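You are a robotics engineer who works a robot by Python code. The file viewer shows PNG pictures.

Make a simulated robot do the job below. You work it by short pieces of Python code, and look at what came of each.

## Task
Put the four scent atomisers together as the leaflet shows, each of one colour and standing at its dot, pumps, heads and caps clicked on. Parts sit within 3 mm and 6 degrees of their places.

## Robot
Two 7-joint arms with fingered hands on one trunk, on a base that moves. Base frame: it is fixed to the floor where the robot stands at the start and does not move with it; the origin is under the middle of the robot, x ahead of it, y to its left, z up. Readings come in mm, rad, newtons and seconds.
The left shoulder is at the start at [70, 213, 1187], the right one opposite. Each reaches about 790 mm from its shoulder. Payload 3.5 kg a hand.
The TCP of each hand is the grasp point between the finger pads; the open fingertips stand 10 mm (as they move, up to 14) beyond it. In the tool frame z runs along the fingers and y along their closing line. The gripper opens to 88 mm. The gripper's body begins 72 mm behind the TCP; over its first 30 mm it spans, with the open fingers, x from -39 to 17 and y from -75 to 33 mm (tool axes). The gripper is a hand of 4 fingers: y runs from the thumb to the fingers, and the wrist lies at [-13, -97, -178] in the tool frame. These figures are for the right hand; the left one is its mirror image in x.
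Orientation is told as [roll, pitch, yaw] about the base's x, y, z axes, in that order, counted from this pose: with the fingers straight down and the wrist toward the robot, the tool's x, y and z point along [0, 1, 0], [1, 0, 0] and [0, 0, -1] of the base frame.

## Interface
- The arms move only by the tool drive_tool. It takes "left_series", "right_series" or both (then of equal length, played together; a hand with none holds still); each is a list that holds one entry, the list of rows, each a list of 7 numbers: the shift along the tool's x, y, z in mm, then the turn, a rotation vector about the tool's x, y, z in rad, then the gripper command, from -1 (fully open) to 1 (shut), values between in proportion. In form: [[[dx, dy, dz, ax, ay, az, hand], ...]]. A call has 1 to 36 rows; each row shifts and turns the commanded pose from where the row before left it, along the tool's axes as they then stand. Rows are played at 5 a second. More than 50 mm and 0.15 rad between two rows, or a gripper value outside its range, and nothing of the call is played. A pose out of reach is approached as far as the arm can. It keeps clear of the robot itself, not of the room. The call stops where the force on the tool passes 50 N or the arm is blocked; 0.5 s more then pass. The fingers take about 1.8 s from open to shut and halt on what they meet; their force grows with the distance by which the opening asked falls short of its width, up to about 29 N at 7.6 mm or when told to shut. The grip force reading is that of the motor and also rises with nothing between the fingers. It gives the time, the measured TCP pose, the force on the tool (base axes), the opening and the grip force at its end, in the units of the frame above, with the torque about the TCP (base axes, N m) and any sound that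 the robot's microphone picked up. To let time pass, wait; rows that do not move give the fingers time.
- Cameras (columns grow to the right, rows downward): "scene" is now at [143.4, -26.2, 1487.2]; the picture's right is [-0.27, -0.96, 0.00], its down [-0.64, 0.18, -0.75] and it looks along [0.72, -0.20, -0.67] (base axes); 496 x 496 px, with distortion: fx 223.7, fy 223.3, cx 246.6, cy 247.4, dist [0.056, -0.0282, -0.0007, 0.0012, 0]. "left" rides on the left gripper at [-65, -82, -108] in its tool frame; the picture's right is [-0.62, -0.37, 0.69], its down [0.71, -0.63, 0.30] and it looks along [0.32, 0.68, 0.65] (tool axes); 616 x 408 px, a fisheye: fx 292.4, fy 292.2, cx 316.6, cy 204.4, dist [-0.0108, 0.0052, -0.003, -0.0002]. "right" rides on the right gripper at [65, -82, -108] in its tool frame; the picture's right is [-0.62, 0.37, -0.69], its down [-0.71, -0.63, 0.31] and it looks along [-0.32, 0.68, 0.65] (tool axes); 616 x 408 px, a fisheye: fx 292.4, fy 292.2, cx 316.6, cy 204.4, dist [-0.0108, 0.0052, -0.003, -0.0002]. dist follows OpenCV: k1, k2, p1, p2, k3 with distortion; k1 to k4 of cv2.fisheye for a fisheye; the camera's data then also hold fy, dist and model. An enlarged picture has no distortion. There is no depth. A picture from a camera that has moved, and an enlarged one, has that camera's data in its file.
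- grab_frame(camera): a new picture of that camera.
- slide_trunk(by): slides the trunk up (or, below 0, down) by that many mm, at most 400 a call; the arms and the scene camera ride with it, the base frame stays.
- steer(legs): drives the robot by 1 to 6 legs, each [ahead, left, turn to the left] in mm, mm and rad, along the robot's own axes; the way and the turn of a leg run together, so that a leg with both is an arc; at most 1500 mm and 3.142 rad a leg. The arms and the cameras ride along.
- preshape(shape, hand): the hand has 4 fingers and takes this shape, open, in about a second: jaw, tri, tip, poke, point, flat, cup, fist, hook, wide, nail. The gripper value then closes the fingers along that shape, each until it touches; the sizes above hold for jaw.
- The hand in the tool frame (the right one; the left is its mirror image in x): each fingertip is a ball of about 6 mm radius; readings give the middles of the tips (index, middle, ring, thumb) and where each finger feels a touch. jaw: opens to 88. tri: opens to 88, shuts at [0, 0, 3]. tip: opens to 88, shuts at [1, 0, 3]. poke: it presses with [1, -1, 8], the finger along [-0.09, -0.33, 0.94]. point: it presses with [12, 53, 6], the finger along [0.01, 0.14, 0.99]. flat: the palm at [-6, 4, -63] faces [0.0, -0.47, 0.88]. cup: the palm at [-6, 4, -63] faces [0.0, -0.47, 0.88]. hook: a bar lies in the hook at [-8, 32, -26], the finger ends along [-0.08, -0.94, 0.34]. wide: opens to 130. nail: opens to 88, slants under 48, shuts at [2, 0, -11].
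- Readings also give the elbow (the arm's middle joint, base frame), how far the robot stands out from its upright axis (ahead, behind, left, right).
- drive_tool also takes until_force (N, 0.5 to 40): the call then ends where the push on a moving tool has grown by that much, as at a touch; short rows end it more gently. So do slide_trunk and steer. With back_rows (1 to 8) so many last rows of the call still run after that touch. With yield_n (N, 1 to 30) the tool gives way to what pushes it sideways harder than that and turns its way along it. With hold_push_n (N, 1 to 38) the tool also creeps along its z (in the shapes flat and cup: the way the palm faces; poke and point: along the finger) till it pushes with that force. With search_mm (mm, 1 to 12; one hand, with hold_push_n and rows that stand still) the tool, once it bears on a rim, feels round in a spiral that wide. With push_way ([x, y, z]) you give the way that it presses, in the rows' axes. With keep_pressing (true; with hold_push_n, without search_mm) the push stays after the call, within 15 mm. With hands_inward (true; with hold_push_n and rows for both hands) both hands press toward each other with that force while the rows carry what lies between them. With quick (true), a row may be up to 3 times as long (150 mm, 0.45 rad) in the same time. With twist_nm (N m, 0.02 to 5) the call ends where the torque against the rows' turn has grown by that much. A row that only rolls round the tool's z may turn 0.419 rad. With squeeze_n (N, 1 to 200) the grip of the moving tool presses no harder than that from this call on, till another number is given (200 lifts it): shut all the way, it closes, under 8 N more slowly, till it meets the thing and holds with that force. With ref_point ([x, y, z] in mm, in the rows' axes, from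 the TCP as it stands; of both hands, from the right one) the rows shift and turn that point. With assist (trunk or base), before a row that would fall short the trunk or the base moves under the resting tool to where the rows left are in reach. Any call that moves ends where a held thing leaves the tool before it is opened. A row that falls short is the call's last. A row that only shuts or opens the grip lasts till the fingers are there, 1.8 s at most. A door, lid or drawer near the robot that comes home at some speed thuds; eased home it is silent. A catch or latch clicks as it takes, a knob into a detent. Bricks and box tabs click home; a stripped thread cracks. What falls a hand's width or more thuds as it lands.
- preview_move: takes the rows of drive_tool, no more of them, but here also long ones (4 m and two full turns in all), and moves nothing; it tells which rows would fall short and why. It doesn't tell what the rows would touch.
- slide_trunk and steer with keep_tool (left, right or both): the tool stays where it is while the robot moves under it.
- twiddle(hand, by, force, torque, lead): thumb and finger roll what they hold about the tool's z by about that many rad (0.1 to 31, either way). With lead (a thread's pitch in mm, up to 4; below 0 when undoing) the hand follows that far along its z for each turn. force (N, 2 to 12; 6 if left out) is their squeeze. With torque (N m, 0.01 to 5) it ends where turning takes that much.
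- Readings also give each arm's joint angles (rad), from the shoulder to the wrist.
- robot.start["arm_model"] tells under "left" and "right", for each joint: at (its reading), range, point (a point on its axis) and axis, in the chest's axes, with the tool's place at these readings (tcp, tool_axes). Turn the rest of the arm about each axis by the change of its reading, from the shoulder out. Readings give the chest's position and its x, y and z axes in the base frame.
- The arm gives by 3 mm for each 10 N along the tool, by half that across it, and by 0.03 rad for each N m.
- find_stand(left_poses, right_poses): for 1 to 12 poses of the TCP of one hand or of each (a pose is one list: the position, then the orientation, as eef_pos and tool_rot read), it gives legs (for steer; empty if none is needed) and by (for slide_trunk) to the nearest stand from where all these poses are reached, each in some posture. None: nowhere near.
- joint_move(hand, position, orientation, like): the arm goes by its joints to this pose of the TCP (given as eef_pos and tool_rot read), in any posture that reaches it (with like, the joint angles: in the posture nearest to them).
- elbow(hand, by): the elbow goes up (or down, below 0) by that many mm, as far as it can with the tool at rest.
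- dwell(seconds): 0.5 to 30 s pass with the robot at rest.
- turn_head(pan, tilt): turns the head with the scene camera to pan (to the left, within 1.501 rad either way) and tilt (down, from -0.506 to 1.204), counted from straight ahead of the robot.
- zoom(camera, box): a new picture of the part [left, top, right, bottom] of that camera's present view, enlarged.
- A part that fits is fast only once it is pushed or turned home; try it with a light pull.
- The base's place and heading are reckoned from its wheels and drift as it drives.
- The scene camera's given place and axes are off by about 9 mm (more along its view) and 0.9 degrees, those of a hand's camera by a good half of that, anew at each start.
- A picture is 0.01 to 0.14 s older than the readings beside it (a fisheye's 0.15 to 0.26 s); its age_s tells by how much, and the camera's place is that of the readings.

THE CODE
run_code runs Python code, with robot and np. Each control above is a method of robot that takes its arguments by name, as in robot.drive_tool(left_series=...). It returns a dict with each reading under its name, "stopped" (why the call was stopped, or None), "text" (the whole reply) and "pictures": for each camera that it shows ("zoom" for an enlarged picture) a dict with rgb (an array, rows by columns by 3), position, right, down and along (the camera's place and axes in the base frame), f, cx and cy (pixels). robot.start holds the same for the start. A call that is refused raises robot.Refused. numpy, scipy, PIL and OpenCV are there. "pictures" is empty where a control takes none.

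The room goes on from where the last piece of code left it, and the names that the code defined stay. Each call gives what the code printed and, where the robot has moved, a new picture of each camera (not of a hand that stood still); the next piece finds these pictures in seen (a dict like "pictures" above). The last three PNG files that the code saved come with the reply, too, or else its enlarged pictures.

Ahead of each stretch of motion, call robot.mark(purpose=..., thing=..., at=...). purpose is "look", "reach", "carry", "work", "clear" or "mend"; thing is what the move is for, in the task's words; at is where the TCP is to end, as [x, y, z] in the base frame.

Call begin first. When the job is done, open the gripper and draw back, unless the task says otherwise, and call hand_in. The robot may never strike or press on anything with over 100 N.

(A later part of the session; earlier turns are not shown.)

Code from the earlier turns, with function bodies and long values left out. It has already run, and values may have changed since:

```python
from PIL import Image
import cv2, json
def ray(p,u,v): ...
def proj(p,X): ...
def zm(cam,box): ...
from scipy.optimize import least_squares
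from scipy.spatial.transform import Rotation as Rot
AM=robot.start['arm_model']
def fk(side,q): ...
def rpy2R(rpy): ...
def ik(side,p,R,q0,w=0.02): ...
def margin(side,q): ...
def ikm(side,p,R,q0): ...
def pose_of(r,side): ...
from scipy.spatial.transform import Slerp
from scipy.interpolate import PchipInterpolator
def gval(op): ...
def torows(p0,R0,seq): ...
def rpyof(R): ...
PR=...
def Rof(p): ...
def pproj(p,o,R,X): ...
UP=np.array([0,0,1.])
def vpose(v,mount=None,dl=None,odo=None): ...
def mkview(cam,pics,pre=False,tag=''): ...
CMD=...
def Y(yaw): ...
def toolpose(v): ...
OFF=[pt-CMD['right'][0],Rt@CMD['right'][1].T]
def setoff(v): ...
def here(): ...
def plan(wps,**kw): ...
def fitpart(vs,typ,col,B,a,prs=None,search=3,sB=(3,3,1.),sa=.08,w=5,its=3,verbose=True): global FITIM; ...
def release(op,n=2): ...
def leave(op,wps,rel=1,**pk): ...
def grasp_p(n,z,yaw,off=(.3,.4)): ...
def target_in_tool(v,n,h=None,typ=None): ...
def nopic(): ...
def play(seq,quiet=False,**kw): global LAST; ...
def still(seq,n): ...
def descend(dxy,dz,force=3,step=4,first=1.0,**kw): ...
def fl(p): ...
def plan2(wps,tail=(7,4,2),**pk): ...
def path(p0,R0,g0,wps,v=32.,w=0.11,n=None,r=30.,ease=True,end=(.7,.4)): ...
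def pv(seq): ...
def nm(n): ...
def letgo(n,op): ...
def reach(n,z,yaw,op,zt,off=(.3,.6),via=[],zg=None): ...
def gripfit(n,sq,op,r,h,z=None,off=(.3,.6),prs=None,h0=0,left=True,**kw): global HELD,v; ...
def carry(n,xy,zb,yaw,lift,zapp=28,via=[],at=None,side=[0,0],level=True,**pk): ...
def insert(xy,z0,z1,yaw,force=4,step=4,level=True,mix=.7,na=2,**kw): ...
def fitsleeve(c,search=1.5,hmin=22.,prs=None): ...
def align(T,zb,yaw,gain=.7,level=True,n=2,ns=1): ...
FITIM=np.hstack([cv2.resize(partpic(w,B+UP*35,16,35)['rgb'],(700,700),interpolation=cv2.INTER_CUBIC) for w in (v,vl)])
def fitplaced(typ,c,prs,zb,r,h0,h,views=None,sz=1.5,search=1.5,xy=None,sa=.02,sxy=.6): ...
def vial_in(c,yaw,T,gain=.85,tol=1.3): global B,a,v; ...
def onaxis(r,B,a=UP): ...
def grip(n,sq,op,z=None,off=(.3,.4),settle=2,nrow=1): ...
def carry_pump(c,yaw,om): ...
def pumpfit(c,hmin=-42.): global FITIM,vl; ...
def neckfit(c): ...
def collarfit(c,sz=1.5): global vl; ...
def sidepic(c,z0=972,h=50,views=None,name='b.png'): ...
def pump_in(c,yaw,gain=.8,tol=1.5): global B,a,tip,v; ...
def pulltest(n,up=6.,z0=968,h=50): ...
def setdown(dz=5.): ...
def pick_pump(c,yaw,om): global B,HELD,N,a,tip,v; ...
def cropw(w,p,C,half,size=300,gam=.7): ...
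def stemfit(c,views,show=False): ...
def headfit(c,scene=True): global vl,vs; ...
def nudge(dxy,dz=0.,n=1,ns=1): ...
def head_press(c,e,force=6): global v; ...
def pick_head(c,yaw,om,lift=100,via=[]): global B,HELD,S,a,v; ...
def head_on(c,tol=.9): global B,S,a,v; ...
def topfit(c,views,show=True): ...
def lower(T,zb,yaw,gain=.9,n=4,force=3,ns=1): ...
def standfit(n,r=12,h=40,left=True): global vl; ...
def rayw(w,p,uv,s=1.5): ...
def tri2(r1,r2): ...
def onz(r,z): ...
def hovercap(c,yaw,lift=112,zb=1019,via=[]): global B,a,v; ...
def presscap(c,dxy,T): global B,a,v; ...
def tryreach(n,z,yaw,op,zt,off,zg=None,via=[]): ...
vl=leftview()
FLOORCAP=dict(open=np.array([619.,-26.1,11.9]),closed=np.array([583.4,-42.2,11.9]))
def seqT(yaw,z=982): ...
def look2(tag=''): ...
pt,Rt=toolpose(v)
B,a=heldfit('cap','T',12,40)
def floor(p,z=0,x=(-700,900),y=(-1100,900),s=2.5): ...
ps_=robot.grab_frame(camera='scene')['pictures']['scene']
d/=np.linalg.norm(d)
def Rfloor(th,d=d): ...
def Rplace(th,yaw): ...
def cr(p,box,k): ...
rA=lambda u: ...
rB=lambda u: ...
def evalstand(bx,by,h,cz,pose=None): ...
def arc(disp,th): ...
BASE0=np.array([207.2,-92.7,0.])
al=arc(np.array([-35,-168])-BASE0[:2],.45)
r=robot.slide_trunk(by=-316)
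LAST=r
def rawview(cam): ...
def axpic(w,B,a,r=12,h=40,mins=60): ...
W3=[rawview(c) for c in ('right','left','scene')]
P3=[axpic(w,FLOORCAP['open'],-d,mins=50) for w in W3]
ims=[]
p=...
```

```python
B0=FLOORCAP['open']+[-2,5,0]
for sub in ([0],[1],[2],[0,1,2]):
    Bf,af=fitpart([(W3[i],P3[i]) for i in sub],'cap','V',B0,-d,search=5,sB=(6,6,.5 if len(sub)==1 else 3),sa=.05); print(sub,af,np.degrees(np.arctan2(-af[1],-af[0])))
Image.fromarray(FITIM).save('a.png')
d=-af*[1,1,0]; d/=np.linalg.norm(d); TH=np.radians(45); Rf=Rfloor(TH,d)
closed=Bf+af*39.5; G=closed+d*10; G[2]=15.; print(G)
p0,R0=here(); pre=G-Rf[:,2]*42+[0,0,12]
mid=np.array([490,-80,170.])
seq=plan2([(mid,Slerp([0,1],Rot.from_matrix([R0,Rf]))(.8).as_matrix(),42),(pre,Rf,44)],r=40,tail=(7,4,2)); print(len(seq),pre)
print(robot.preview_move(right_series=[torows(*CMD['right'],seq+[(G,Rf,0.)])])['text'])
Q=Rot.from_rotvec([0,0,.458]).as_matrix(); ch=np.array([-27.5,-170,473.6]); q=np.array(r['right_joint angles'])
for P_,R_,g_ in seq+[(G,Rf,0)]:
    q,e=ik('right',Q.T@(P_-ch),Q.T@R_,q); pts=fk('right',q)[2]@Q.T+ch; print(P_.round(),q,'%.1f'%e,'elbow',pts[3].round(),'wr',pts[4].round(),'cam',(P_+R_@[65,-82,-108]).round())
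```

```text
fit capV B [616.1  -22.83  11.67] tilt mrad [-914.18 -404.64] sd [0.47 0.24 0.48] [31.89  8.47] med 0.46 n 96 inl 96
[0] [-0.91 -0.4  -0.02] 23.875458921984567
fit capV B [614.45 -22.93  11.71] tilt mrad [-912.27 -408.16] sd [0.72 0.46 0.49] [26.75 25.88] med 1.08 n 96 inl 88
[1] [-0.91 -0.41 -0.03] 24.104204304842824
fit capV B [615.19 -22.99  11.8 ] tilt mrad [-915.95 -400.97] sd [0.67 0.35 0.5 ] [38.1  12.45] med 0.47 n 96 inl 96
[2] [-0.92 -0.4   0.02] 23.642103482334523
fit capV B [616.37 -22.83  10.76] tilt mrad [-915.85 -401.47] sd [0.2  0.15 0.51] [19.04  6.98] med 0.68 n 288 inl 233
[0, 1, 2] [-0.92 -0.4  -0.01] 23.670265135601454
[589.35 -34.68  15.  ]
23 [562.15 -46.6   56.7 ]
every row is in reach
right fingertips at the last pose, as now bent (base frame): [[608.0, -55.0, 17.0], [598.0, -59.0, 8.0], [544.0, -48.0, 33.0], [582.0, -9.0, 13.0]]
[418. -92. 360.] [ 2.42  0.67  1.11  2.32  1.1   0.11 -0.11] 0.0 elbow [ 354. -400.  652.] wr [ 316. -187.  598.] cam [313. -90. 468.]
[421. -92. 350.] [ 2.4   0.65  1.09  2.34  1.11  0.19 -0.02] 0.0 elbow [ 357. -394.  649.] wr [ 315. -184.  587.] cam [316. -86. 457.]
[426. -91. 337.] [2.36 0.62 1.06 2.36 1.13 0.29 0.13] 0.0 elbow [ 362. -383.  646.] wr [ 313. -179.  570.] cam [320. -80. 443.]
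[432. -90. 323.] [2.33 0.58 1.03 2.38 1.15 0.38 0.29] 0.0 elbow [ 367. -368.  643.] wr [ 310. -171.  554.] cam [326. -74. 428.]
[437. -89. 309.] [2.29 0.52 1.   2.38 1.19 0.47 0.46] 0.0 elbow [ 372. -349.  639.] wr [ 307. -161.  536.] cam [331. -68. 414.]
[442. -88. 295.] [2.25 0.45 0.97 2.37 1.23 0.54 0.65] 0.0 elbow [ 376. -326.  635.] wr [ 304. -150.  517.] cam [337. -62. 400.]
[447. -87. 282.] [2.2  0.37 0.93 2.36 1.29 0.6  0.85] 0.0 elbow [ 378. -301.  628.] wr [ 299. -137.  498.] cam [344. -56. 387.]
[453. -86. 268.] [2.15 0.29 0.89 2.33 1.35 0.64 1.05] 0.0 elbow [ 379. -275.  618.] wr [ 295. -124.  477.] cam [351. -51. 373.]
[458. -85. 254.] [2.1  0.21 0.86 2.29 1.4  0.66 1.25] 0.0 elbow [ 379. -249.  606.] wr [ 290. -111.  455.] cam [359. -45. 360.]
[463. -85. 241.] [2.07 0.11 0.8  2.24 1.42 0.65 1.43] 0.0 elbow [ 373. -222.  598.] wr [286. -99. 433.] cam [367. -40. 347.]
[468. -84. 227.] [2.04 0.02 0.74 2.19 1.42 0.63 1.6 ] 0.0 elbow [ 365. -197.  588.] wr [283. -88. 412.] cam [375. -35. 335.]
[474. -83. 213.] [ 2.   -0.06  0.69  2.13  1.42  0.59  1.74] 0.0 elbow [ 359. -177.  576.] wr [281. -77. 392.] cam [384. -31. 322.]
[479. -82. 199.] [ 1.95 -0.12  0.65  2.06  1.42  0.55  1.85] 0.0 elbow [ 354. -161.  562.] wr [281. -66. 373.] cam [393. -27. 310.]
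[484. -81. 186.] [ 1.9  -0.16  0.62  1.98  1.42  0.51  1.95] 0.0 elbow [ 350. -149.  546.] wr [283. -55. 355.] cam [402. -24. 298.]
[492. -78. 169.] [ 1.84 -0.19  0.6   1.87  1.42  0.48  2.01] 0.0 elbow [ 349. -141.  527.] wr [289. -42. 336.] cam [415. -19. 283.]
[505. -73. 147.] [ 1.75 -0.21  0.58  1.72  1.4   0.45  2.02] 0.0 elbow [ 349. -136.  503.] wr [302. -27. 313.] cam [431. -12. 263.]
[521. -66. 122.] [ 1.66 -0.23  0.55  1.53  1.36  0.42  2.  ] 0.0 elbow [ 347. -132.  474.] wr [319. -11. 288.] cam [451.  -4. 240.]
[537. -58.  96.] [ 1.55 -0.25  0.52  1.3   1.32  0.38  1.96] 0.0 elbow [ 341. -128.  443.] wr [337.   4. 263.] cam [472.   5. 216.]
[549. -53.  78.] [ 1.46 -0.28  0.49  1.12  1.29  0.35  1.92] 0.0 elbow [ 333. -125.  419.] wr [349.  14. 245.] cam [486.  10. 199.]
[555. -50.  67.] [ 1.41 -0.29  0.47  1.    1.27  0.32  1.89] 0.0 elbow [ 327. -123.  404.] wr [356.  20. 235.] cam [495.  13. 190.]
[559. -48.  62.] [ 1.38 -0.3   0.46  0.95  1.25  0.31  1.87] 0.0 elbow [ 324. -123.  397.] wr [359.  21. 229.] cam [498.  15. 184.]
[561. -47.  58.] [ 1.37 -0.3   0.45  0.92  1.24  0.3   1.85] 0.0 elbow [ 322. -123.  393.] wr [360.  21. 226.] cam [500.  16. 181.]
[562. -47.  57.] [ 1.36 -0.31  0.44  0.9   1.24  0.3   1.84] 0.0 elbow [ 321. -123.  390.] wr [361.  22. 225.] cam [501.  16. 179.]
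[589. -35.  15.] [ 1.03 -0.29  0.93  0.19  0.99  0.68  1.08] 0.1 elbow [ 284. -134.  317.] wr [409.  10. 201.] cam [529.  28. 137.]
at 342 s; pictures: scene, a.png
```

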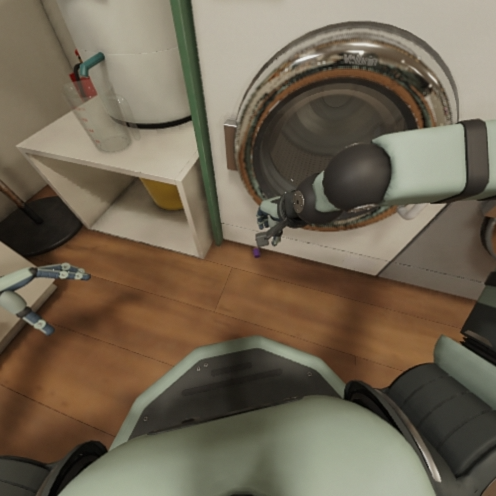

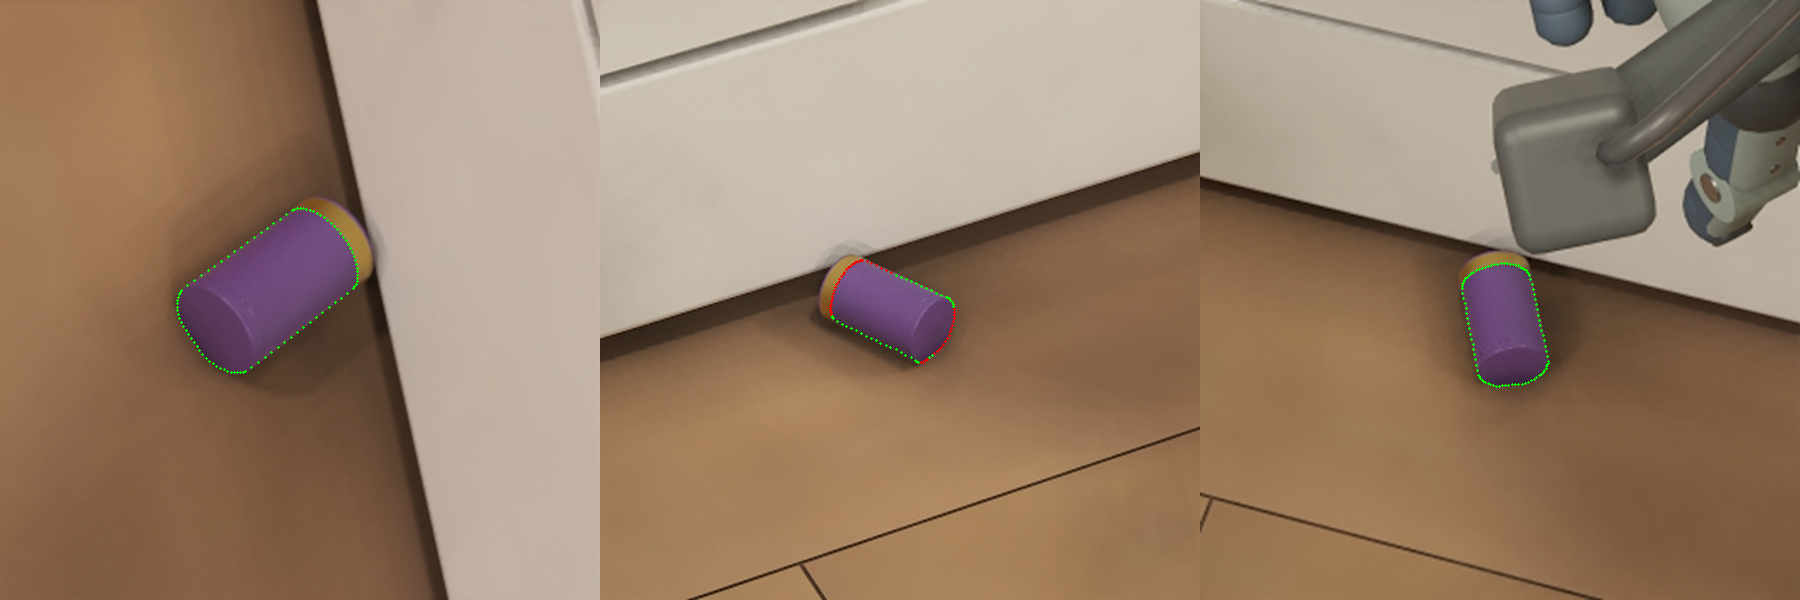

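```python
t=robot.preview_move(right_series=[torows(*CMD['right'],seq+[(G,Rf,0.),(G+Rf[:,2]*8,Rf,0.)])])['text']; print(t)
robot.mark(purpose='mend',thing='purple cap (fallen to the floor)',at=fl(G))
r=play(pv(still(seq,1))); print(r['right_elbow'],r['chest position'])
def floorfit(B0,a0,cams=('right','left','scene'),sz=3,search=3):
    global W3,P3
    W3=[rawview(c) for c in cams]; P3=[axpic(w,B0,a0,mins=50) for w in W3]
    for w,p in zip(W3,P3): w['o']=np.array(p['position'],float); w['R']=Rof(p)
    out=[]
    for i in range(len(cams)):
        Bf,af=fitpart([(W3[i],P3[i])],'cap','V',B0,a0,search=search,sB=(4,4,sz if i==0 else .5),sa=.03); out.append((Bf,af,FITIM.copy()))
    Image.fromarray(np.hstack([o_[2] for o_ in out])).save('a.png'); return out
o_=floorfit(np.r_[Bf[:2],11.9],-d)
pt,Rt=toolpose(W3[0]); print('tool',pt,rpyof(Rt),rpyof(Rf),CMD['right'][0])
```

```text
every row is in reach
right fingertips at the last pose, as now bent (base frame): [[613.0, -53.0, 11.0], [604.0, -57.0, 2.0], [549.0, -46.0, 28.0], [587.0, -7.0, 7.0]]
time: 347.2 | eef_pos: [563.3, -46.5, 57.8] | tool_rot: [0.782, 0.002, -1.158] | ft_force: [0.7, 0.6, -0.5] | moment: [-0.01, 0.0, -0.02] | opening: 42.8 | grasp_force: 0.0 | fingertips: [[7.5, 28.2, 4.7], [-6.8, 26.7, 3.2], [-20.8, -6.7, -46.4], [-0.2, -28.1, 3.3]] | joint angles: [1.403, -0.342, 0.351, 0.969, 1.203, 0.22, 1.92]
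[321.9, -114.5, 399.0] [-27.8, -170.3, 471.0]
fit capV B [616.14 -23.65  10.69] tilt mrad [-914.96 -403.53] sd [0.28 0.2  0.57] [13.04  7.31] med 0.32 n 78 inl 76
fit capV B [617.07 -23.06  11.78] tilt mrad [-914.43 -404.75] sd [0.72 0.47 0.49] [21.07 20.95] med 0.85 n 84 inl 82
Traceback (most recent call last):
  File "code140", line 12, in <module>
    o_=floorfit(np.r_[Bf[:2],11.9],-d)
  File "code140", line 10, in floorfit
    Bf,af=fitpart([(W3[i],P3[i])],'cap','V',B0,a0,search=search,sB=(4,4,sz if i==0 else .5),sa=.03); out.append((Bf,af,FITIM.copy()))
          ~~~~~~~^^^^^^^^^^^^^^^^^^^^^^^^^^^^^^^^^^^^^^^^^^^^^^^^^^^^^^^^^^^^^^^^^^^^^^^^^^^^^^^^^^
  File "code25", line 18, in fitpart
    r=f(x); J=np.stack([(f(x+np.eye(5)[j]*ps[j]*1e-4)-r)/(ps[j]*1e-4) for j in range(5)],1)
  File "code25", line 16, in f
    def f(x): Bc,ac=un(x); return np.concatenate([eres(e,o,R,Bc,ac)/e['sig'] for e,o,R in E])
                                  ~~~~~~~~~~~~~~^^^^^^^^^^^^^^^^^^^^^^^^^^^^^^^^^^^^^^^^^^^^^
ValueError: need at least one array to concatenate
at 347 s; pictures: scene, right, 1980_zoom.png, 1981_zoom.png, 1982_zoom.png
```

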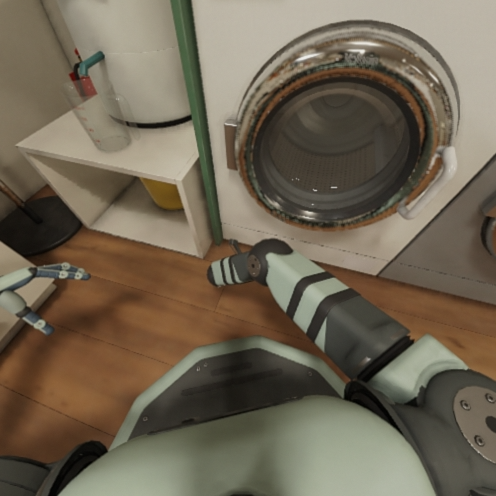

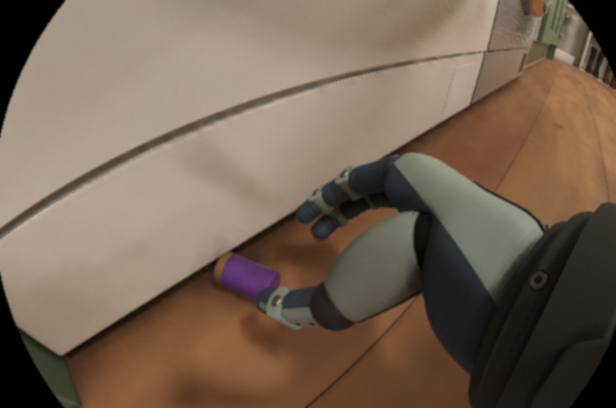

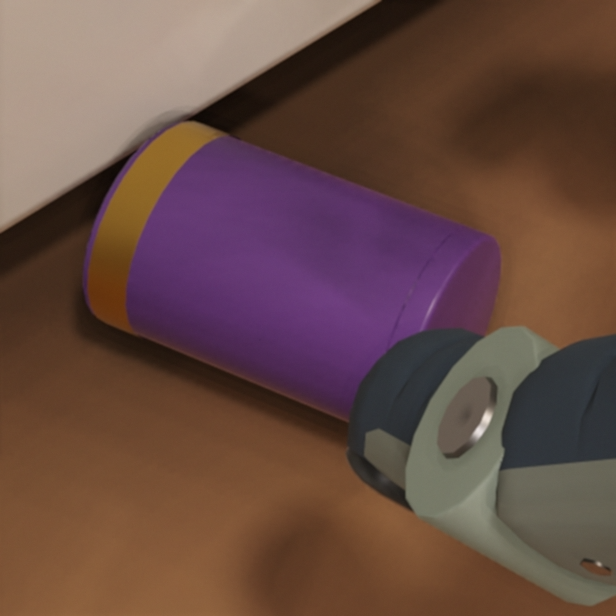

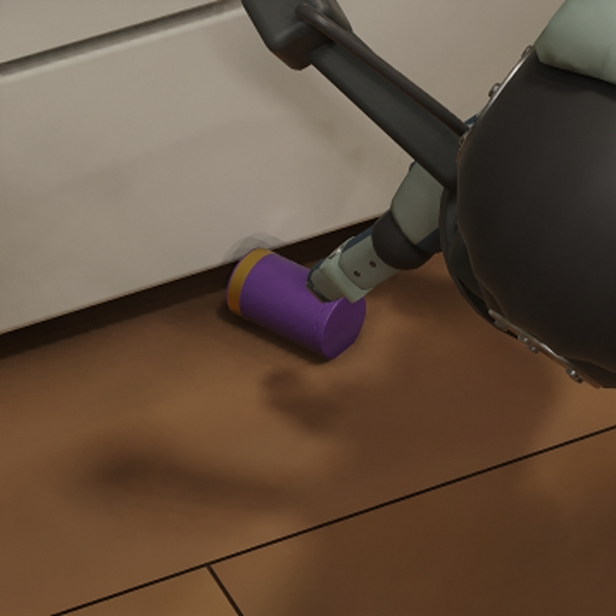

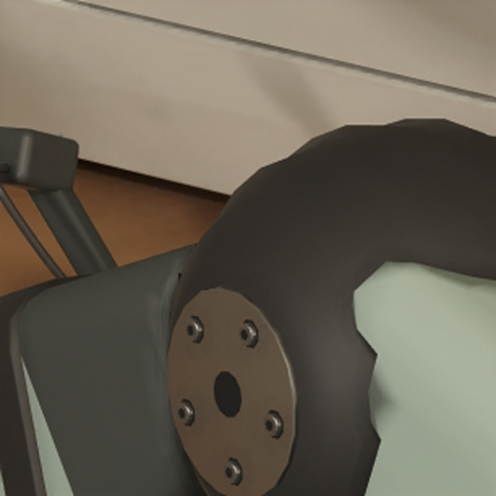

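```python
o_=floorfit(np.r_[Bf[:2],11.],-d,cams=('right','left'))
Bf,af=o_[0][:2]; v=W3[0]; pt,Rt=setoff(v); print('tool',pt,Rot.from_matrix(Rt@Rf.T).as_rotvec(),OFF[0])
d=-af*[1,1,0]; d/=np.linalg.norm(d); Rf=Rfloor(TH,d); closed=Bf-d*39.5
G=closed+d*10+UP*3.2-Rf[:,1]*1.0; print(G)
p0,R0=here()
seq=plan([(G+UP*12-d*6,Rf,42)],n=3,ease=False); q,Q,g_=seq[-1]
for f in (.35,.6,.8,.92,1.,1.): seq.append((q+(-UP*12+d*6)*f,Q,g_))
r=play(pv(seq),until_force=2.5)
o_=floorfit(Bf,-d,cams=('right','left')); v=W3[0]; pt,Rt=setoff(v); Bf,af=o_[0][:2]
print('tool',pt,'OFF',OFF[0],'closed end in tool',Rt.T@(Bf+af*39.5-pt),'axis',Rt.T@af, 'TCP over axis',pt[2]-(Bf+af*29.5)[2])
```

```text
fit capV B [616.27 -23.7   10.55] tilt mrad [-915.38 -402.57] sd [0.28 0.21 0.57] [13.28  7.47] med 0.33 n 78 inl 76
fit capV B [617.76 -23.37  10.9 ] tilt mrad [-913.98 -405.74] sd [0.71 0.47 0.48] [20.72 21.05] med 0.70 n 84 inl 82
tool [563.62 -46.93  57.24] [ 0.  0. -0.] [ 1.47 -0.33  0.54]
[588.86 -34.66  13.75]
time: 351.6 | eef_pos: [590.4, -34.3, 14.9] | tool_rot: [0.792, -0.006, -1.158] | ft_force: [0.2, -1.1, 1.5] | moment: [-0.07, 0.0, -0.04] | opening: 41.5 | grasp_force: 0.0 | fingertips: [[6.7, 27.7, 3.6], [-6.9, 27.9, 4.2], [-20.8, -6.7, -46.4], [-0.2, -28.1, 3.3]] | touch: [-, [-10.7, 26.9, 9.9], -, -] | joint angles: [1.061, -0.138, 1.23, 0.456, 0.963, 0.984, 0.979] | stopped in row 9 (right hand): the force on the tool changed by as much as was asked; the commanded pose now lies on the row's line, as far along as the tool got
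fit capV B [615.6  -24.22  10.19] tilt mrad [-913.3  -407.25] sd [0.23 0.25 0.44] [9.7  7.77] med 0.33 n 75 inl 75
fit capV B [617.74 -23.32  10.52] tilt mrad [-913.47 -406.8 ] sd [0.76 0.47 0.49] [21.49 22.73] med 0.24 n 51 inl 49
tool [588.29 -33.4   14.31] OFF [0.9  0.93 1.11] closed end in tool [-10.71   2.81  -4.6 ] axis [-0.71  0.01 -0.71] TCP over axis 4.305984149113103
at 352 s; pictures: scene, right, a.png
```

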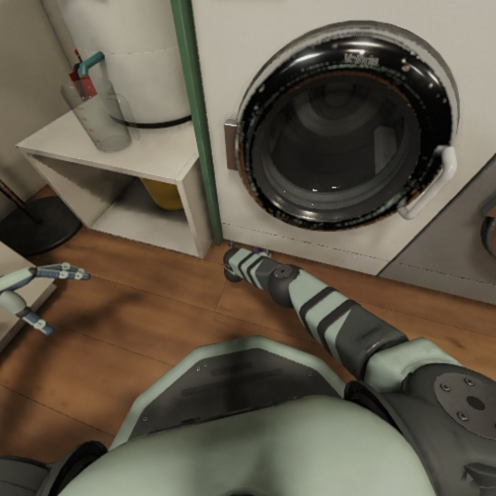

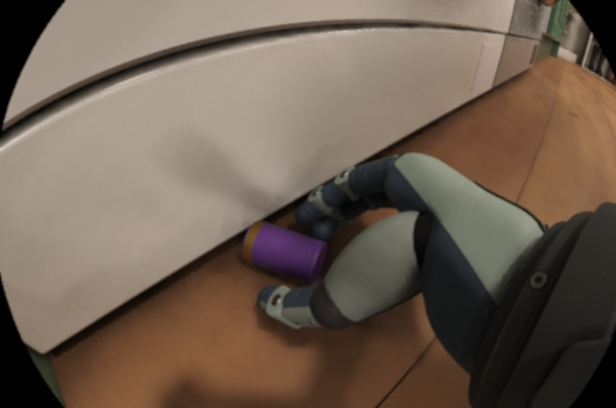

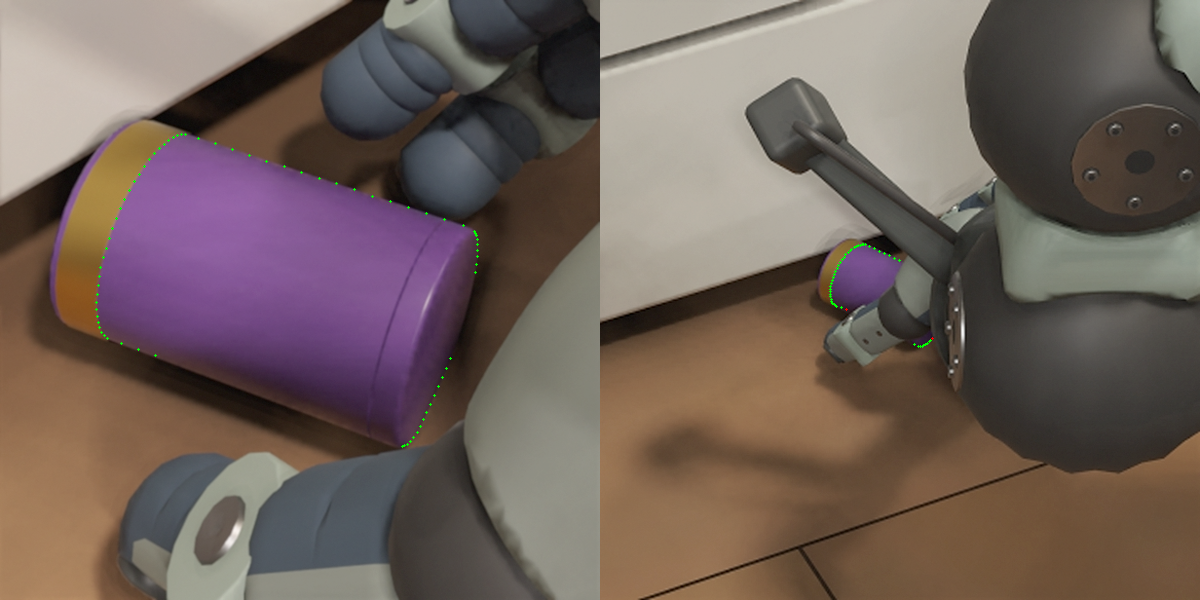

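```python
q,Q=CMD['right']; Q2=Rot.from_rotvec(-.08*d).as_matrix()@Q; q2=q+Q[:,1]*1.3+UP*.2
r=play([(q2,Q2,gval(38))]+[(q2,Q2,1.)]*3,squeeze_n=7)
o_=floorfit(Bf,af,cams=('right',)); v=W3[0]; pt,Rt=setoff(v); Bf,af=o_[0][:2]
print('tool',pt,'OFF',OFF[0],'closed end in tool',Rt.T@(Bf+af*39.5-pt),'axis',Rt.T@af)
HELD=dict(B=Rt.T@(Bf-pt),a=Rt.T@af)
```

```text
time: 354.0 | eef_pos: [589.7, -34.6, 14.5] | tool_rot: [0.788, -0.083, -1.158] | ft_force: [-0.5, -0.4, 0.0] | mean force: [0.04, 0.05, -0.03] | moment: [0.01, 0.01, 0.0] | opening: 17.2 | grasp_force: 7.0 | fingertips: [[7.2, 14.7, 3.4], [-7.7, 15.8, 4.2], [-21.0, -5.7, -51.7], [0.9, -15.7, 3.1]] | touch: [[5.2, 11.6, 4.1], [-6.2, 11.9, 2.6], -, [0.3, -10.2, 2.6]] | joint angles: [1.018, -0.213, 1.236, 0.295, 0.883, 1.012, 0.838]
fit capV B [616.21 -25.07   9.39] tilt mrad [-902.12 -431.39] sd [0.32 0.29 0.47] [11.86 10.49] med 0.20 n 55 inl 55
tool [590.02 -35.28  12.84] OFF [ 2.1   0.24 -0.57] closed end in tool [-10.84   2.14  -5.29] axis [-0.71  0.03 -0.7 ]
at 354 s; pictures: scene, right, a.png
```

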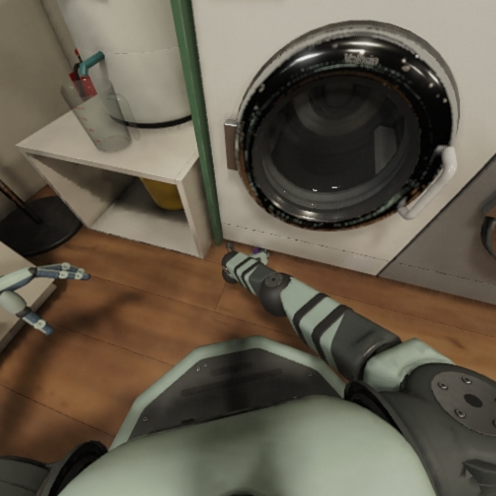

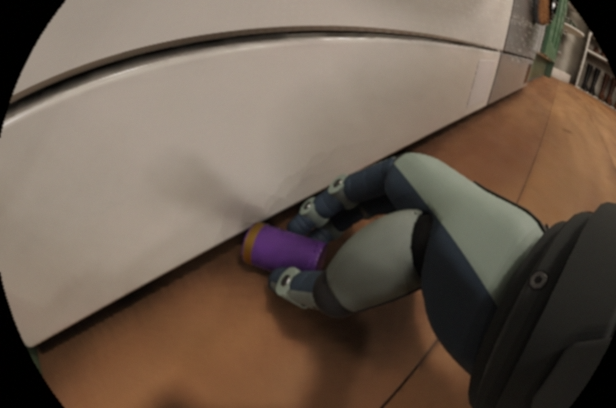

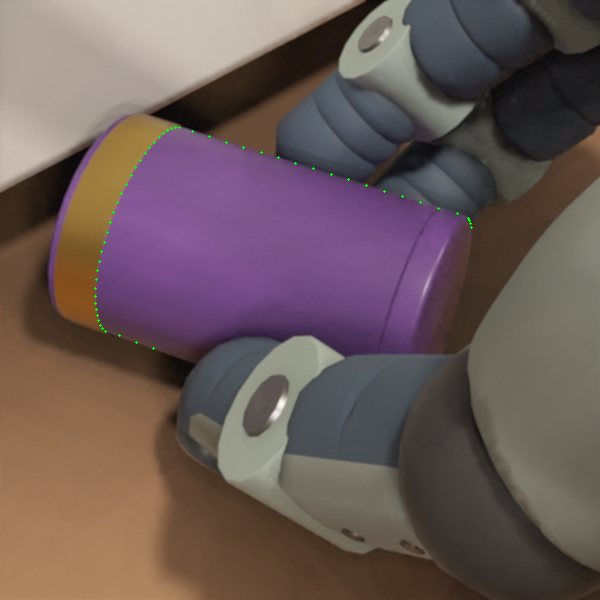

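```python
p0,R0=here(); tgt=p0-d*30+UP*40
robot.mark(purpose='mend',thing='purple cap (lift from the floor)',at=fl(tgt))
seq=plan([(p0-d*6+UP*5,None,None),(tgt,None,None)],v=9.,r=5)
r=play(pv(still(seq,2)))
def inhand(cams=('right',),search=3):
    global v,vl,B,a
    v=rawview('right'); pt,Rt=toolpose(v); B=pt+Rt@HELD['B']; a=Rt@HELD['a']; p=axpic(v,B,a,mins=50)
    v['o']=np.array(p['position'],float); v['R']=Rof(p); pt,Rt=toolpose(v)
    B,a=fitpart([(v,p)],'cap','V',B,a,search=search,sB=(2,2,2),sa=.08); Image.fromarray(FITIM).save('a.png')
    HELD['B']=Rt.T@(B-pt); HELD['a']=Rt.T@a; print('in tool: B',HELD['B'],'a',HELD['a'].round(3),'closed',HELD['B']+39.5*HELD['a'],'slant',np.degrees(np.arccos(-HELD['a'][2])))
inhand()
```

```text
time: 356.2 | eef_pos: [561.3, -47.6, 53.9] | tool_rot: [0.788, -0.083, -1.158] | ft_force: [-1.1, 0.3, 0.0] | mean force: [0.13, -0.01, -0.25] | moment: [0.01, 0.0, -0.03] | opening: 16.5 | grasp_force: 7.4 | fingertips: [[7.7, 15.3, 3.8], [-7.4, 14.8, 4.0], [-20.6, -3.9, -54.8], [0.9, -15.7, 3.1]] | touch: [[7.4, 10.6, 4.4], [-7.5, 12.5, 3.1], -, [0.3, -11.0, 3.0]] | joint angles: [1.124, -0.08, 1.29, 0.717, 1.396, 1.131, 1.337]
fit capV B [589.46 -37.58  48.84] tilt mrad [-902.99 -428.62] sd [0.27 0.29 0.45] [10.54  8.36] med 0.23 n 67 inl 67
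in tool: B [16.78  0.59 22.84] a [-0.68  0.03 -0.73] closed [-10.25   1.93  -5.93] slant 43.25380623284287
at 356 s; pictures: scene, right, a.png
```

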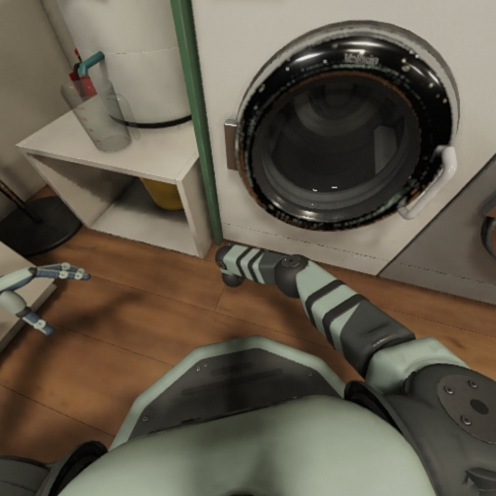

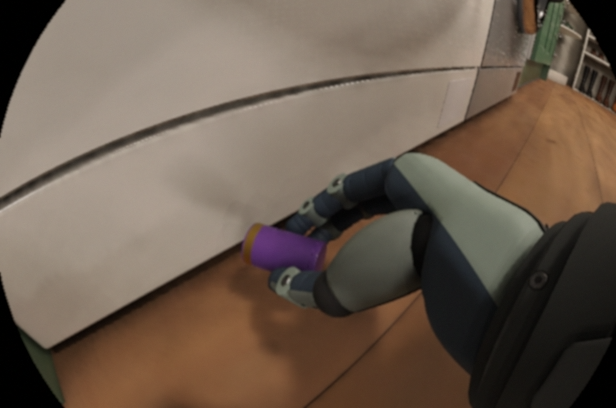

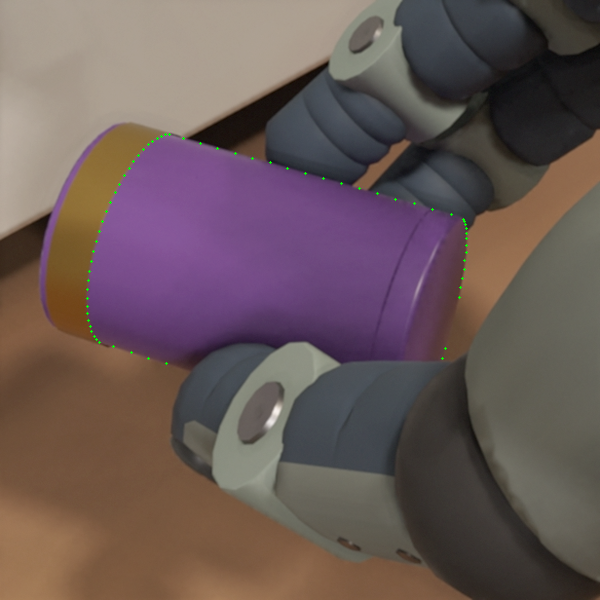

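```python
def Rheld(yaw):
    R=Rplace(np.arccos(-HELD['a'][2]),yaw); aw=R@HELD['a']; c=np.cross(aw,UP); return Rot.from_rotvec(c/np.linalg.norm(c)*np.arcsin(np.linalg.norm(c))).as_matrix()@R
qn2=np.array([2.4,-.1,.65,2.1,1.15,.2,0])
for base in [(170,-90),(170,-60),(140,-60),(140,-30)]:
  ch=np.array([base[0]+3,base[1]-3.6,1187])
  for yaw in (0,.15,.3,.45):
    Rp=Rheld(yaw); q,e=ikm('right',np.array([651,-278,1010])-ch,Rp,qn2); q_,e_=ikm('right',np.array([635,-278,1080])-ch,Rp,qn2)
    print(base,yaw,'e %.1f m %.2f / %.1f %.2f'%(e,margin('right',q).min(),e_,margin('right',q_).min()),q)
Qb=Rot.from_rotvec([0,0,.458]).as_matrix(); chb=np.array(LAST['chest position']); print(chb)
p0,R0=here()
Rc=Qb@Rheld(.25); Pc=chb+Qb@[470,-205,-105]; Rdown=Qb@Y(-.1)
wp=[([500,-85,130],Slerp([0,1],Rot.from_matrix([R0,Rdown]))(.3).as_matrix(),None),([465,-120,270],Rdown,None),(Pc,Rc,None)]
seq=plan(wp,v=22.,w=.085,r=40); print(len(seq),Pc)
print(robot.preview_move(right_series=[torows(*CMD['right'],seq[:36])])['text'])
q=np.array(LAST['right_joint angles'])
for P_,R_,g_ in seq:
    q,e=ik('right',Qb.T@(P_-chb),Qb.T@R_,q); pts=fk('right',q)[2]@Qb.T+chb; print(P_.round(),q,'%.1f'%e,'elbow',pts[3].round(),'wr',pts[4].round(),'cam',(P_+R_@[65,-82,-108]).round(),'fing',(P_+R_@[15,55,-40]).round())
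```

```text
(170, -90) 0 e 0.0 m 0.20 / 0.0 0.27 [ 2.37 -0.2   0.63  2.04  1.21  0.09  0.11]
(170, -90) 0.15 e 0.0 m 0.26 / 0.0 0.30 [ 2.39 -0.14  0.64  2.14  1.18  0.24  0.05]
(170, -90) 0.3 e 0.0 m 0.28 / 0.0 0.21 [ 2.4  -0.07  0.64  2.23  1.13  0.4  -0.04]
(170, -90) 0.45 e 0.0 m 0.21 / 0.0 0.14 [ 2.41  0.03  0.63  2.3   1.08  0.55 -0.19]
(170, -60) 0 e 0.0 m 0.26 / 0.0 0.30 [ 2.38 -0.14  0.57  2.1   1.17  0.16  0.1 ]
(170, -60) 0.15 e 0.0 m 0.32 / 0.0 0.25 [ 2.4  -0.08  0.57  2.19  1.14  0.31  0.02]
(170, -60) 0.3 e 0.0 m 0.24 / 0.0 0.17 [ 2.42  0.01  0.57  2.27  1.09  0.47 -0.1 ]
(170, -60) 0.45 e 0.0 m 0.18 / 0.0 0.10 [ 2.42  0.14  0.57  2.34  1.03  0.62 -0.29]
(140, -60) 0 e 0.0 m 0.28 / 0.0 0.32 [ 2.34 -0.12  0.54  1.96  1.15  0.16 -0.02]
(140, -60) 0.15 e 0.0 m 0.36 / 0.0 0.35 [ 2.36 -0.05  0.55  2.06  1.11  0.31 -0.1 ]
(140, -60) 0.3 e 0.0 m 0.37 / 0.0 0.29 [ 2.38  0.05  0.56  2.15  1.05  0.46 -0.24]
(140, -60) 0.45 e 0.0 m 0.30 / 0.0 0.23 [ 2.38  0.2   0.58  2.21  0.99  0.61 -0.45]
(140, -30) 0 e 0.0 m 0.35 / 0.0 0.35 [ 2.35 -0.06  0.48  2.01  1.11  0.22 -0.05]
(140, -30) 0.15 e 0.0 m 0.41 / 0.0 0.34 [ 2.38  0.03  0.49  2.1   1.06  0.37 -0.16]
(140, -30) 0.3 e 0.0 m 0.34 / 0.0 0.27 [ 2.39  0.15  0.5   2.18  1.01  0.53 -0.32]
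(140, -30) 0.45 e 0.0 m 0.28 / 0.0 0.21 [ 2.38  0.35  0.55  2.23  0.96  0.66 -0.6 ]
[ -27.7 -170.4  471.2]
32 [ 484.5  -146.46  366.2 ]
every row is in reach
right fingertips at the last pose, as now bent (base frame): [[492.0, -134.0, 359.0], [499.0, -143.0, 369.0], [464.0, -133.0, 421.0], [472.0, -159.0, 364.0]]
[557. -50.  58.] [ 1.1  -0.03  1.39  0.78  1.42  1.23  1.28] 0.0 elbow [ 343. -182.  334.] wr [411.   6. 234.] cam [491.  22. 173.] fing [ 563. -103.  102.]
[550. -54.  67.] [0.95 0.1  1.77 0.97 1.42 1.59 1.04] 0.0 elbow [ 348. -225.  306.] wr [422. -25. 238.] cam [482.  17. 181.] fing [ 559. -106.  112.]
[539. -60.  80.] [0.82 0.19 2.01 1.18 1.42 1.79 0.82] 0.0 elbow [ 341. -259.  280.] wr [419. -53. 244.] cam [469.  10. 192.] fing [ 553. -110.  127.]
[529. -67.  92.] [0.72 0.24 2.16 1.36 1.42 1.88 0.63] 0.0 elbow [ 331. -283.  263.] wr [411. -75. 253.] cam [456.   3. 204.] fing [ 547. -113.  141.]
[518. -73. 105.] [0.63 0.27 2.27 1.51 1.42 1.94 0.45] 0.0 elbow [ 320. -301.  249.] wr [403. -94. 264.] cam [443.  -4. 215.] fing [ 541. -116.  155.]
[509. -79. 118.] [0.56 0.3  2.37 1.64 1.41 1.96 0.29] 0.0 elbow [ 310. -315.  239.] wr [ 395. -112.  275.] cam [431. -11. 227.] fing [ 535. -119.  168.]
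[501. -84. 129.] [0.51 0.31 2.45 1.75 1.41 1.96 0.13] 0.0 elbow [ 301. -325.  232.] wr [ 389. -127.  286.] cam [421. -17. 238.] fing [ 532. -119.  181.]
[496. -87. 140.] [ 0.47  0.32  2.52  1.84  1.39  1.94 -0.03] 0.0 elbow [ 295. -333.  227.] wr [ 385. -141.  297.] cam [413. -23. 248.] fing [ 530. -119.  193.]
[493. -90. 151.] [ 0.46  0.37  2.52  1.92  1.26  1.88 -0.23] 0.0 elbow [ 298. -349.  230.] wr [ 380. -156.  308.] cam [408. -27. 258.] fing [ 529. -118.  203.]
[490. -93. 161.] [ 0.45  0.43  2.52  2.    1.1   1.82 -0.45] 0.0 elbow [ 301. -365.  234.] wr [ 375. -171.  316.] cam [403. -32. 267.] fing [ 530. -115.  213.]
[488. -95. 171.] [ 0.44  0.48  2.52  2.06  0.91  1.78 -0.7 ] 0.0 elbow [ 302. -379.  237.] wr [ 370. -184.  322.] cam [399. -36. 276.] fing [ 530. -113.  223.]
[485. -98. 181.] [ 0.42  0.52  2.52  2.12  0.69  1.74 -0.97] 0.0 elbow [ 301. -392.  240.] wr [ 363. -195.  325.] cam [394. -41. 286.] fing [ 529. -111.  233.]
[ 483. -100.  191.] [ 0.4   0.55  2.52  2.17  0.46  1.72 -1.26] 0.0 elbow [ 299. -401.  241.] wr [ 357. -203.  327.] cam [390. -46. 296.] fing [ 529. -108.  242.]
[ 480. -103.  200.] [ 0.38  0.56  2.52  2.2   0.24  1.71 -1.55] 0.0 elbow [ 297. -406.  241.] wr [ 350. -207.  328.] cam [386. -51. 306.] fing [ 528. -105.  252.]
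[ 478. -105.  210.] [ 0.38  0.55  2.52  2.23  0.02  1.72 -1.83] 0.0 elbow [ 295. -405.  239.] wr [ 345. -207.  331.] cam [382. -56. 316.] fing [ 526. -103.  261.]
[ 475. -108.  220.] [ 0.39  0.54  2.52  2.25 -0.16  1.75 -2.09] 0.0 elbow [ 295. -401.  238.] wr [ 341. -205.  335.] cam [379. -61. 326.] fing [ 524. -100.  269.]
[ 473. -110.  230.] [ 0.4   0.52  2.52  2.26 -0.32  1.79 -2.33] 0.0 elbow [ 298. -395.  239.] wr [ 340. -201.  342.] cam [375. -67. 336.] fing [522. -97. 278.]
[ 470. -113.  240.] [ 0.43  0.51  2.52  2.26 -0.44  1.84 -2.53] 0.0 elbow [ 303. -387.  241.] wr [ 340. -197.  351.] cam [372. -72. 347.] fing [520. -94. 286.]
[ 468. -115.  250.] [ 0.47  0.5   2.52  2.27 -0.54  1.9  -2.71] 0.0 elbow [ 310. -380.  244.] wr [ 342. -193.  361.] cam [369. -77. 357.] fing [517. -92. 294.]
[ 466. -118.  260.] [ 0.51  0.49  2.52  2.26 -0.63  1.96 -2.87] 1.3 elbow [ 318. -374.  249.] wr [ 346. -189.  371.] cam [367. -83. 368.] fing [514. -89. 302.]
[ 465. -120.  270.] [ 0.51  0.48  2.52  2.27 -0.65  1.96 -2.95] 15.0 elbow [ 318. -372.  249.] wr [ 345. -188.  372.] cam [366. -88. 378.] fing [511. -87. 310.]
[ 465. -123.  280.] [ 0.53  0.49  2.52  2.27 -0.57  1.96 -2.95] 19.7 elbow [ 321. -373.  252.] wr [ 345. -189.  377.] cam [361. -87. 382.] fing [509. -86. 319.]
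[ 467. -125.  289.] [ 0.54  0.5   2.52  2.28 -0.49  1.96 -2.95] 24.0 elbow [ 325. -373.  255.] wr [ 347. -190.  381.] cam [357. -87. 385.] fing [507. -84. 328.]
[ 469. -128.  299.] [ 0.56  0.5   2.52  2.28 -0.42  1.96 -2.95] 28.1 elbow [ 328. -374.  259.] wr [ 348. -191.  386.] cam [354. -88. 387.] fing [506. -83. 337.]
[ 471. -131.  308.] [ 0.58  0.51  2.52  2.29 -0.34  1.96 -2.95] 32.0 elbow [ 332. -374.  262.] wr [ 349. -192.  391.] cam [351. -89. 389.] fing [505. -82. 345.]
[ 473. -133.  318.] [ 0.59  0.52  2.52  2.29 -0.26  1.96 -2.95] 35.6 elbow [ 335. -374.  266.] wr [ 350. -193.  396.] cam [348. -90. 391.] fing [504. -82. 352.]
[ 474. -136.  328.] [ 0.61  0.52  2.52  2.3  -0.18  1.96 -2.95] 38.9 elbow [ 339. -374.  269.] wr [ 351. -194.  400.] cam [346. -93. 393.] fing [503. -81. 360.]
[ 476. -139.  337.] [ 0.63  0.53  2.52  2.3  -0.1   1.96 -2.95] 41.9 elbow [ 342. -374.  273.] wr [ 352. -195.  405.] cam [344. -96. 394.] fing [502. -81. 367.]
[ 478. -141.  347.] [ 0.64  0.53  2.52  2.31 -0.02  1.96 -2.95] 44.6 elbow [ 345. -374.  276.] wr [ 352. -195.  410.] cam [343. -99. 396.] fing [501. -81. 374.]
[ 480. -144.  356.] [ 0.66  0.54  2.52  2.31  0.06  1.96 -2.95] 46.9 elbow [ 348. -374.  280.] wr [ 353. -196.  415.] cam [ 341. -103.  397.] fing [500. -82. 380.]
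[ 482. -146.  363.] [ 0.67  0.54  2.52  2.32  0.11  1.96 -2.95] 48.4 elbow [ 350. -375.  282.] wr [ 353. -197.  418.] cam [ 341. -107.  398.] fing [499. -82. 385.]
[ 482. -147.  367.] [ 0.68  0.55  2.52  2.32  0.14  1.96 -2.95] 49.1 elbow [ 352. -375.  284.] wr [ 353. -197.  420.] cam [ 340. -109.  399.] fing [499. -82. 387.]
at 356 s; pictures: scene
```

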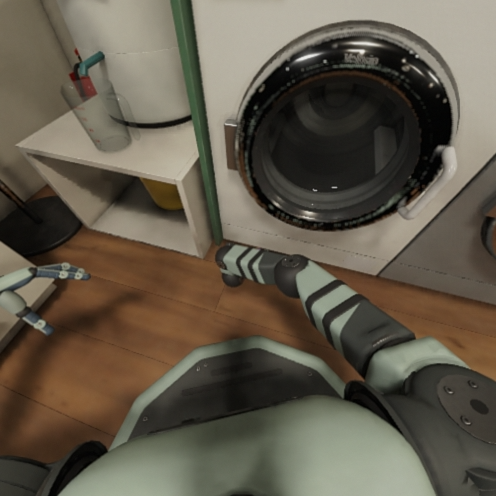

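```python
qa=np.array(LAST['right_joint angles']); pa,Ra,_=fk('right',qa); rg=np.array(AM['right']['range'])
q=qa.copy()
for j3 in (1.29,1.1,.9,.7,.5,.35):
    def f(x): a_,b_,pts=fk('right',x); return np.r_[a_-pa,Rot.from_matrix(b_@Ra.T).as_rotvec()*300,(x[2]-j3)*100]
    s=least_squares(f,q); q=s.x; print(j3,q,(fk('right',q)[2][3]@Qb.T+chb).round())
qb,e=ikm('right',np.array([480,-215,-105.]),Rheld(.22),qn2); print('end',qb,e)
def jpath(qs,ts):
    sp=PchipInterpolator(np.linspace(0,1,len(qs)),np.array(qs)); return [sp(t) for t in ts]
qm=np.array([1.72,.05,.85,1.72,1.1,.6,.75])
for q in jpath([qa,qm,qb],np.linspace(0,1,13)):
    P_,R_,pts=fk('right',q); P_=Qb@P_+chb; R_=Qb@R_; pts=pts@Qb.T+chb; print(P_.round(),rpyof(R_),q,'elbow',pts[3].round(),'cam',(P_+R_@[65,-82,-108]).round(),'fing',(P_+R_@[15,55,-40]).round(),'cap',(P_+R_@HELD['B']).round())
```

```text
1.29 [ 1.12 -0.08  1.29  0.72  1.4   1.13  1.34] [ 337. -170.  339.]
1.1 [ 1.17 -0.14  1.1   0.7   1.41  0.95  1.44] [ 332. -157.  348.]
0.9 [ 1.21 -0.19  0.9   0.71  1.4   0.76  1.54] [ 326. -145.  356.]
0.7 [ 1.25 -0.25  0.7   0.74  1.37  0.57  1.64] [ 319. -133.  363.]
0.5 [ 1.28 -0.32  0.5   0.78  1.33  0.38  1.75] [ 311. -122.  370.]
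0.35 [ 1.31 -0.37  0.35  0.82  1.28  0.24  1.83] [ 304. -114.  375.]
end [ 2.61  0.08  0.65  2.23  1.12  0.22 -0.22] 0.0040941383488219815
[560. -49.  57.] [ 0.8  -0.08 -1.16] [ 1.12 -0.08  1.29  0.72  1.4   1.13  1.34] elbow [ 337. -170.  339.] cam [495.  23. 172.] fing [ 564. -103.  100.] cap [586. -38.  53.]
[544.  -7.  60.] [ 0.74 -0.03 -0.96] [ 1.2  -0.05  1.2   0.92  1.32  1.03  1.26] elbow [ 350. -174.  357.] cam [475.  49. 181.] fing [561. -61. 101.] cap [567.   8.  55.]
[521.  19.  65.] [ 0.67 -0.   -0.77] [ 1.29 -0.02  1.11  1.11  1.25  0.94  1.18] elbow [ 363. -178.  379.] cam [451.  65. 190.] fing [552. -28. 105.] cap [541.  38.  57.]
[497.  31.  71.] [ 0.58  0.01 -0.58] [1.39 0.   1.03 1.29 1.19 0.84 1.09] elbow [ 374. -182.  404.] cam [427.  71. 198.] fing [538.  -8. 112.] cap [512.  53.  61.]
[476.  28.  80.] [ 0.47  0.01 -0.4 ] [1.49 0.02 0.96 1.45 1.14 0.76 0.98] elbow [ 382. -186.  433.] cam [405.  68. 207.] fing [525.   2. 122.] cap [486.  52.  67.]
[461.  16.  94.] [ 0.35  0.   -0.24] [1.6  0.04 0.9  1.6  1.11 0.68 0.87] elbow [ 387. -190.  464.] cam [387.  58. 218.] fing [514.   3. 136.] cap [467.  39.  78.]
[454.  -4. 114.] [ 0.22 -0.02 -0.08] [1.72 0.05 0.85 1.72 1.1  0.6  0.75] elbow [ 388. -194.  497.] cam [373.  43. 231.] fing [509.  -2. 157.] cap [457.  17.  95.]
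[455. -27. 140.] [ 0.08 -0.04  0.06] [1.84 0.06 0.81 1.83 1.1  0.53 0.62] elbow [ 385. -199.  533.] cam [365.  24. 249.] fing [507. -12. 183.] cap [455.  -9. 118.]
[461. -54. 172.] [-0.08 -0.06  0.21] [1.98 0.07 0.76 1.93 1.1  0.46 0.48] elbow [ 377. -207.  571.] cam [360.   0. 269.] fing [508. -25. 214.] cap [460. -39. 148.]
[470. -81. 211.] [-0.24 -0.07  0.34] [2.13 0.07 0.73 2.03 1.1  0.39 0.32] elbow [ 363. -217.  610.] cam [357. -26. 294.] fing [511. -40. 250.] cap [468. -70. 185.]
[ 480. -107.  256.] [-0.41 -0.06  0.47] [2.28 0.08 0.7  2.11 1.1  0.33 0.15] elbow [ 342. -230.  648.] cam [357. -54. 324.] fing [514. -56. 290.] cap [ 479. -100.  229.]
[ 490. -130.  308.] [-0.58 -0.05  0.58] [ 2.44  0.08  0.67  2.18  1.11  0.27 -0.03] elbow [ 315. -245.  684.] cam [357. -82. 358.] fing [516. -72. 336.] cap [ 491. -128.  280.]
[ 498. -151.  366.] [-0.75 -0.03  0.68] [ 2.61  0.08  0.65  2.23  1.12  0.22 -0.22] elbow [ 280. -263.  716.] cam [ 357. -109.  398.] fing [516. -87. 387.] cap [ 501. -153.  338.]
at 356 s; pictures: none, as the robot has not moved
```

```python
print('counter edge',[onz(ray(ps_,*u),905).round() for u in [(100,423),(200,366),(300,310)]])
qb,e=ikm('right',np.array([462,-205,-105.]),Rheld(.18),qn2); print('end',qb,e)
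qm2,e=ik('right',Qb.T@(np.array([468,-45,135.])-chb),Qb.T@rpy2R([.2,-.02,-.1]),qm); print(qm2,e)
ts=np.cumsum([0,.4,.7]+[1]*27+[.7,.4]); ts=ts/ts[-1]
qs=jpath([qa,qm2,qb],ts); P0,R0_,_=fk('right',qa); c0,C0=CMD['right']; dP=c0-(Qb@P0+chb); dR=C0@(Qb@R0_).T
seqUP=[]
for q,t in zip(qs[1:],ts[1:]):
    P_,R_,pts=fk('right',q); seqUP.append((Qb@P_+chb+dP*(1-t),Rot.from_rotvec(Rot.from_matrix(dR).as_rotvec()*(1-t)).as_matrix()@Qb@R_,1.))
rows=np.array(torows(*CMD['right'],seqUP)); print(len(rows),np.linalg.norm(rows[:,:3],axis=1).max(),np.linalg.norm(rows[:,3:6],axis=1).max())
print(np.array([s[0] for s in seqUP])[::3].round())
pv(seqUP)
robot.mark(purpose='mend',thing='purple cap (lift from the floor)',at=fl(seqUP[-1][0]))
r=play(seqUP[:16]); print(r['right_elbow'],r['chest position']); inhand()
```

```text
counter edge [array([508., 101., 905.]), array([ 509., -109.,  905.]), array([ 509., -395.,  905.])]
end [ 2.64  0.02  0.7   2.27  1.15  0.16 -0.11] 0.005058208808003036
[1.8  0.17 0.83 1.86 1.11 0.6  0.75] 0.0012476261927361163
31 22.247476664478096 0.0869023636958238
[[ 561.  -42.   55.]
 [ 554.  -12.   67.]
 [ 530.   -1.   77.]
 [ 502.   -9.   90.]
 [ 479.  -28.  109.]
 [ 467.  -48.  139.]
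 [ 462.  -70.  175.]
 [ 460.  -96.  216.]
 [ 464. -121.  263.]
 [ 471. -141.  319.]
 [ 477. -150.  366.]]
time: 359.9 | eef_pos: [468.1, -50.2, 139.2] | tool_rot: [0.171, -0.018, -0.072] | ft_force: [-0.6, -0.9, 0.3] | moment: [-0.01, -0.03, 0.02] | opening: 17.2 | grasp_force: 7.3 | fingertips: [[7.4, 14.9, 3.2], [-6.9, 14.4, 3.0], [-20.7, -3.1, -55.5], [-0.1, -14.8, 2.9]] | touch: [[6.8, 11.0, 3.9], [-7.1, 12.6, 2.9], -, [-0.8, -11.0, 3.3]] | joint angles: [1.74, 0.255, 0.958, 1.873, 1.225, 0.649, 0.667]
[413.4, -246.0, 505.7] [-27.3, -169.3, 471.0]
fit capV B [471.84 -29.52 118.74] tilt mrad [ -52.15 -780.99] sd [0.35 0.23 0.5 ] [ 8.99 12.14] med 0.36 n 63 inl 62
in tool: B [16.41  0.84 23.11] a [-0.67  0.02 -0.75] closed [-9.85  1.52 -6.39] slant 41.68880757009128
at 360 s; pictures: scene, right, a.png
```

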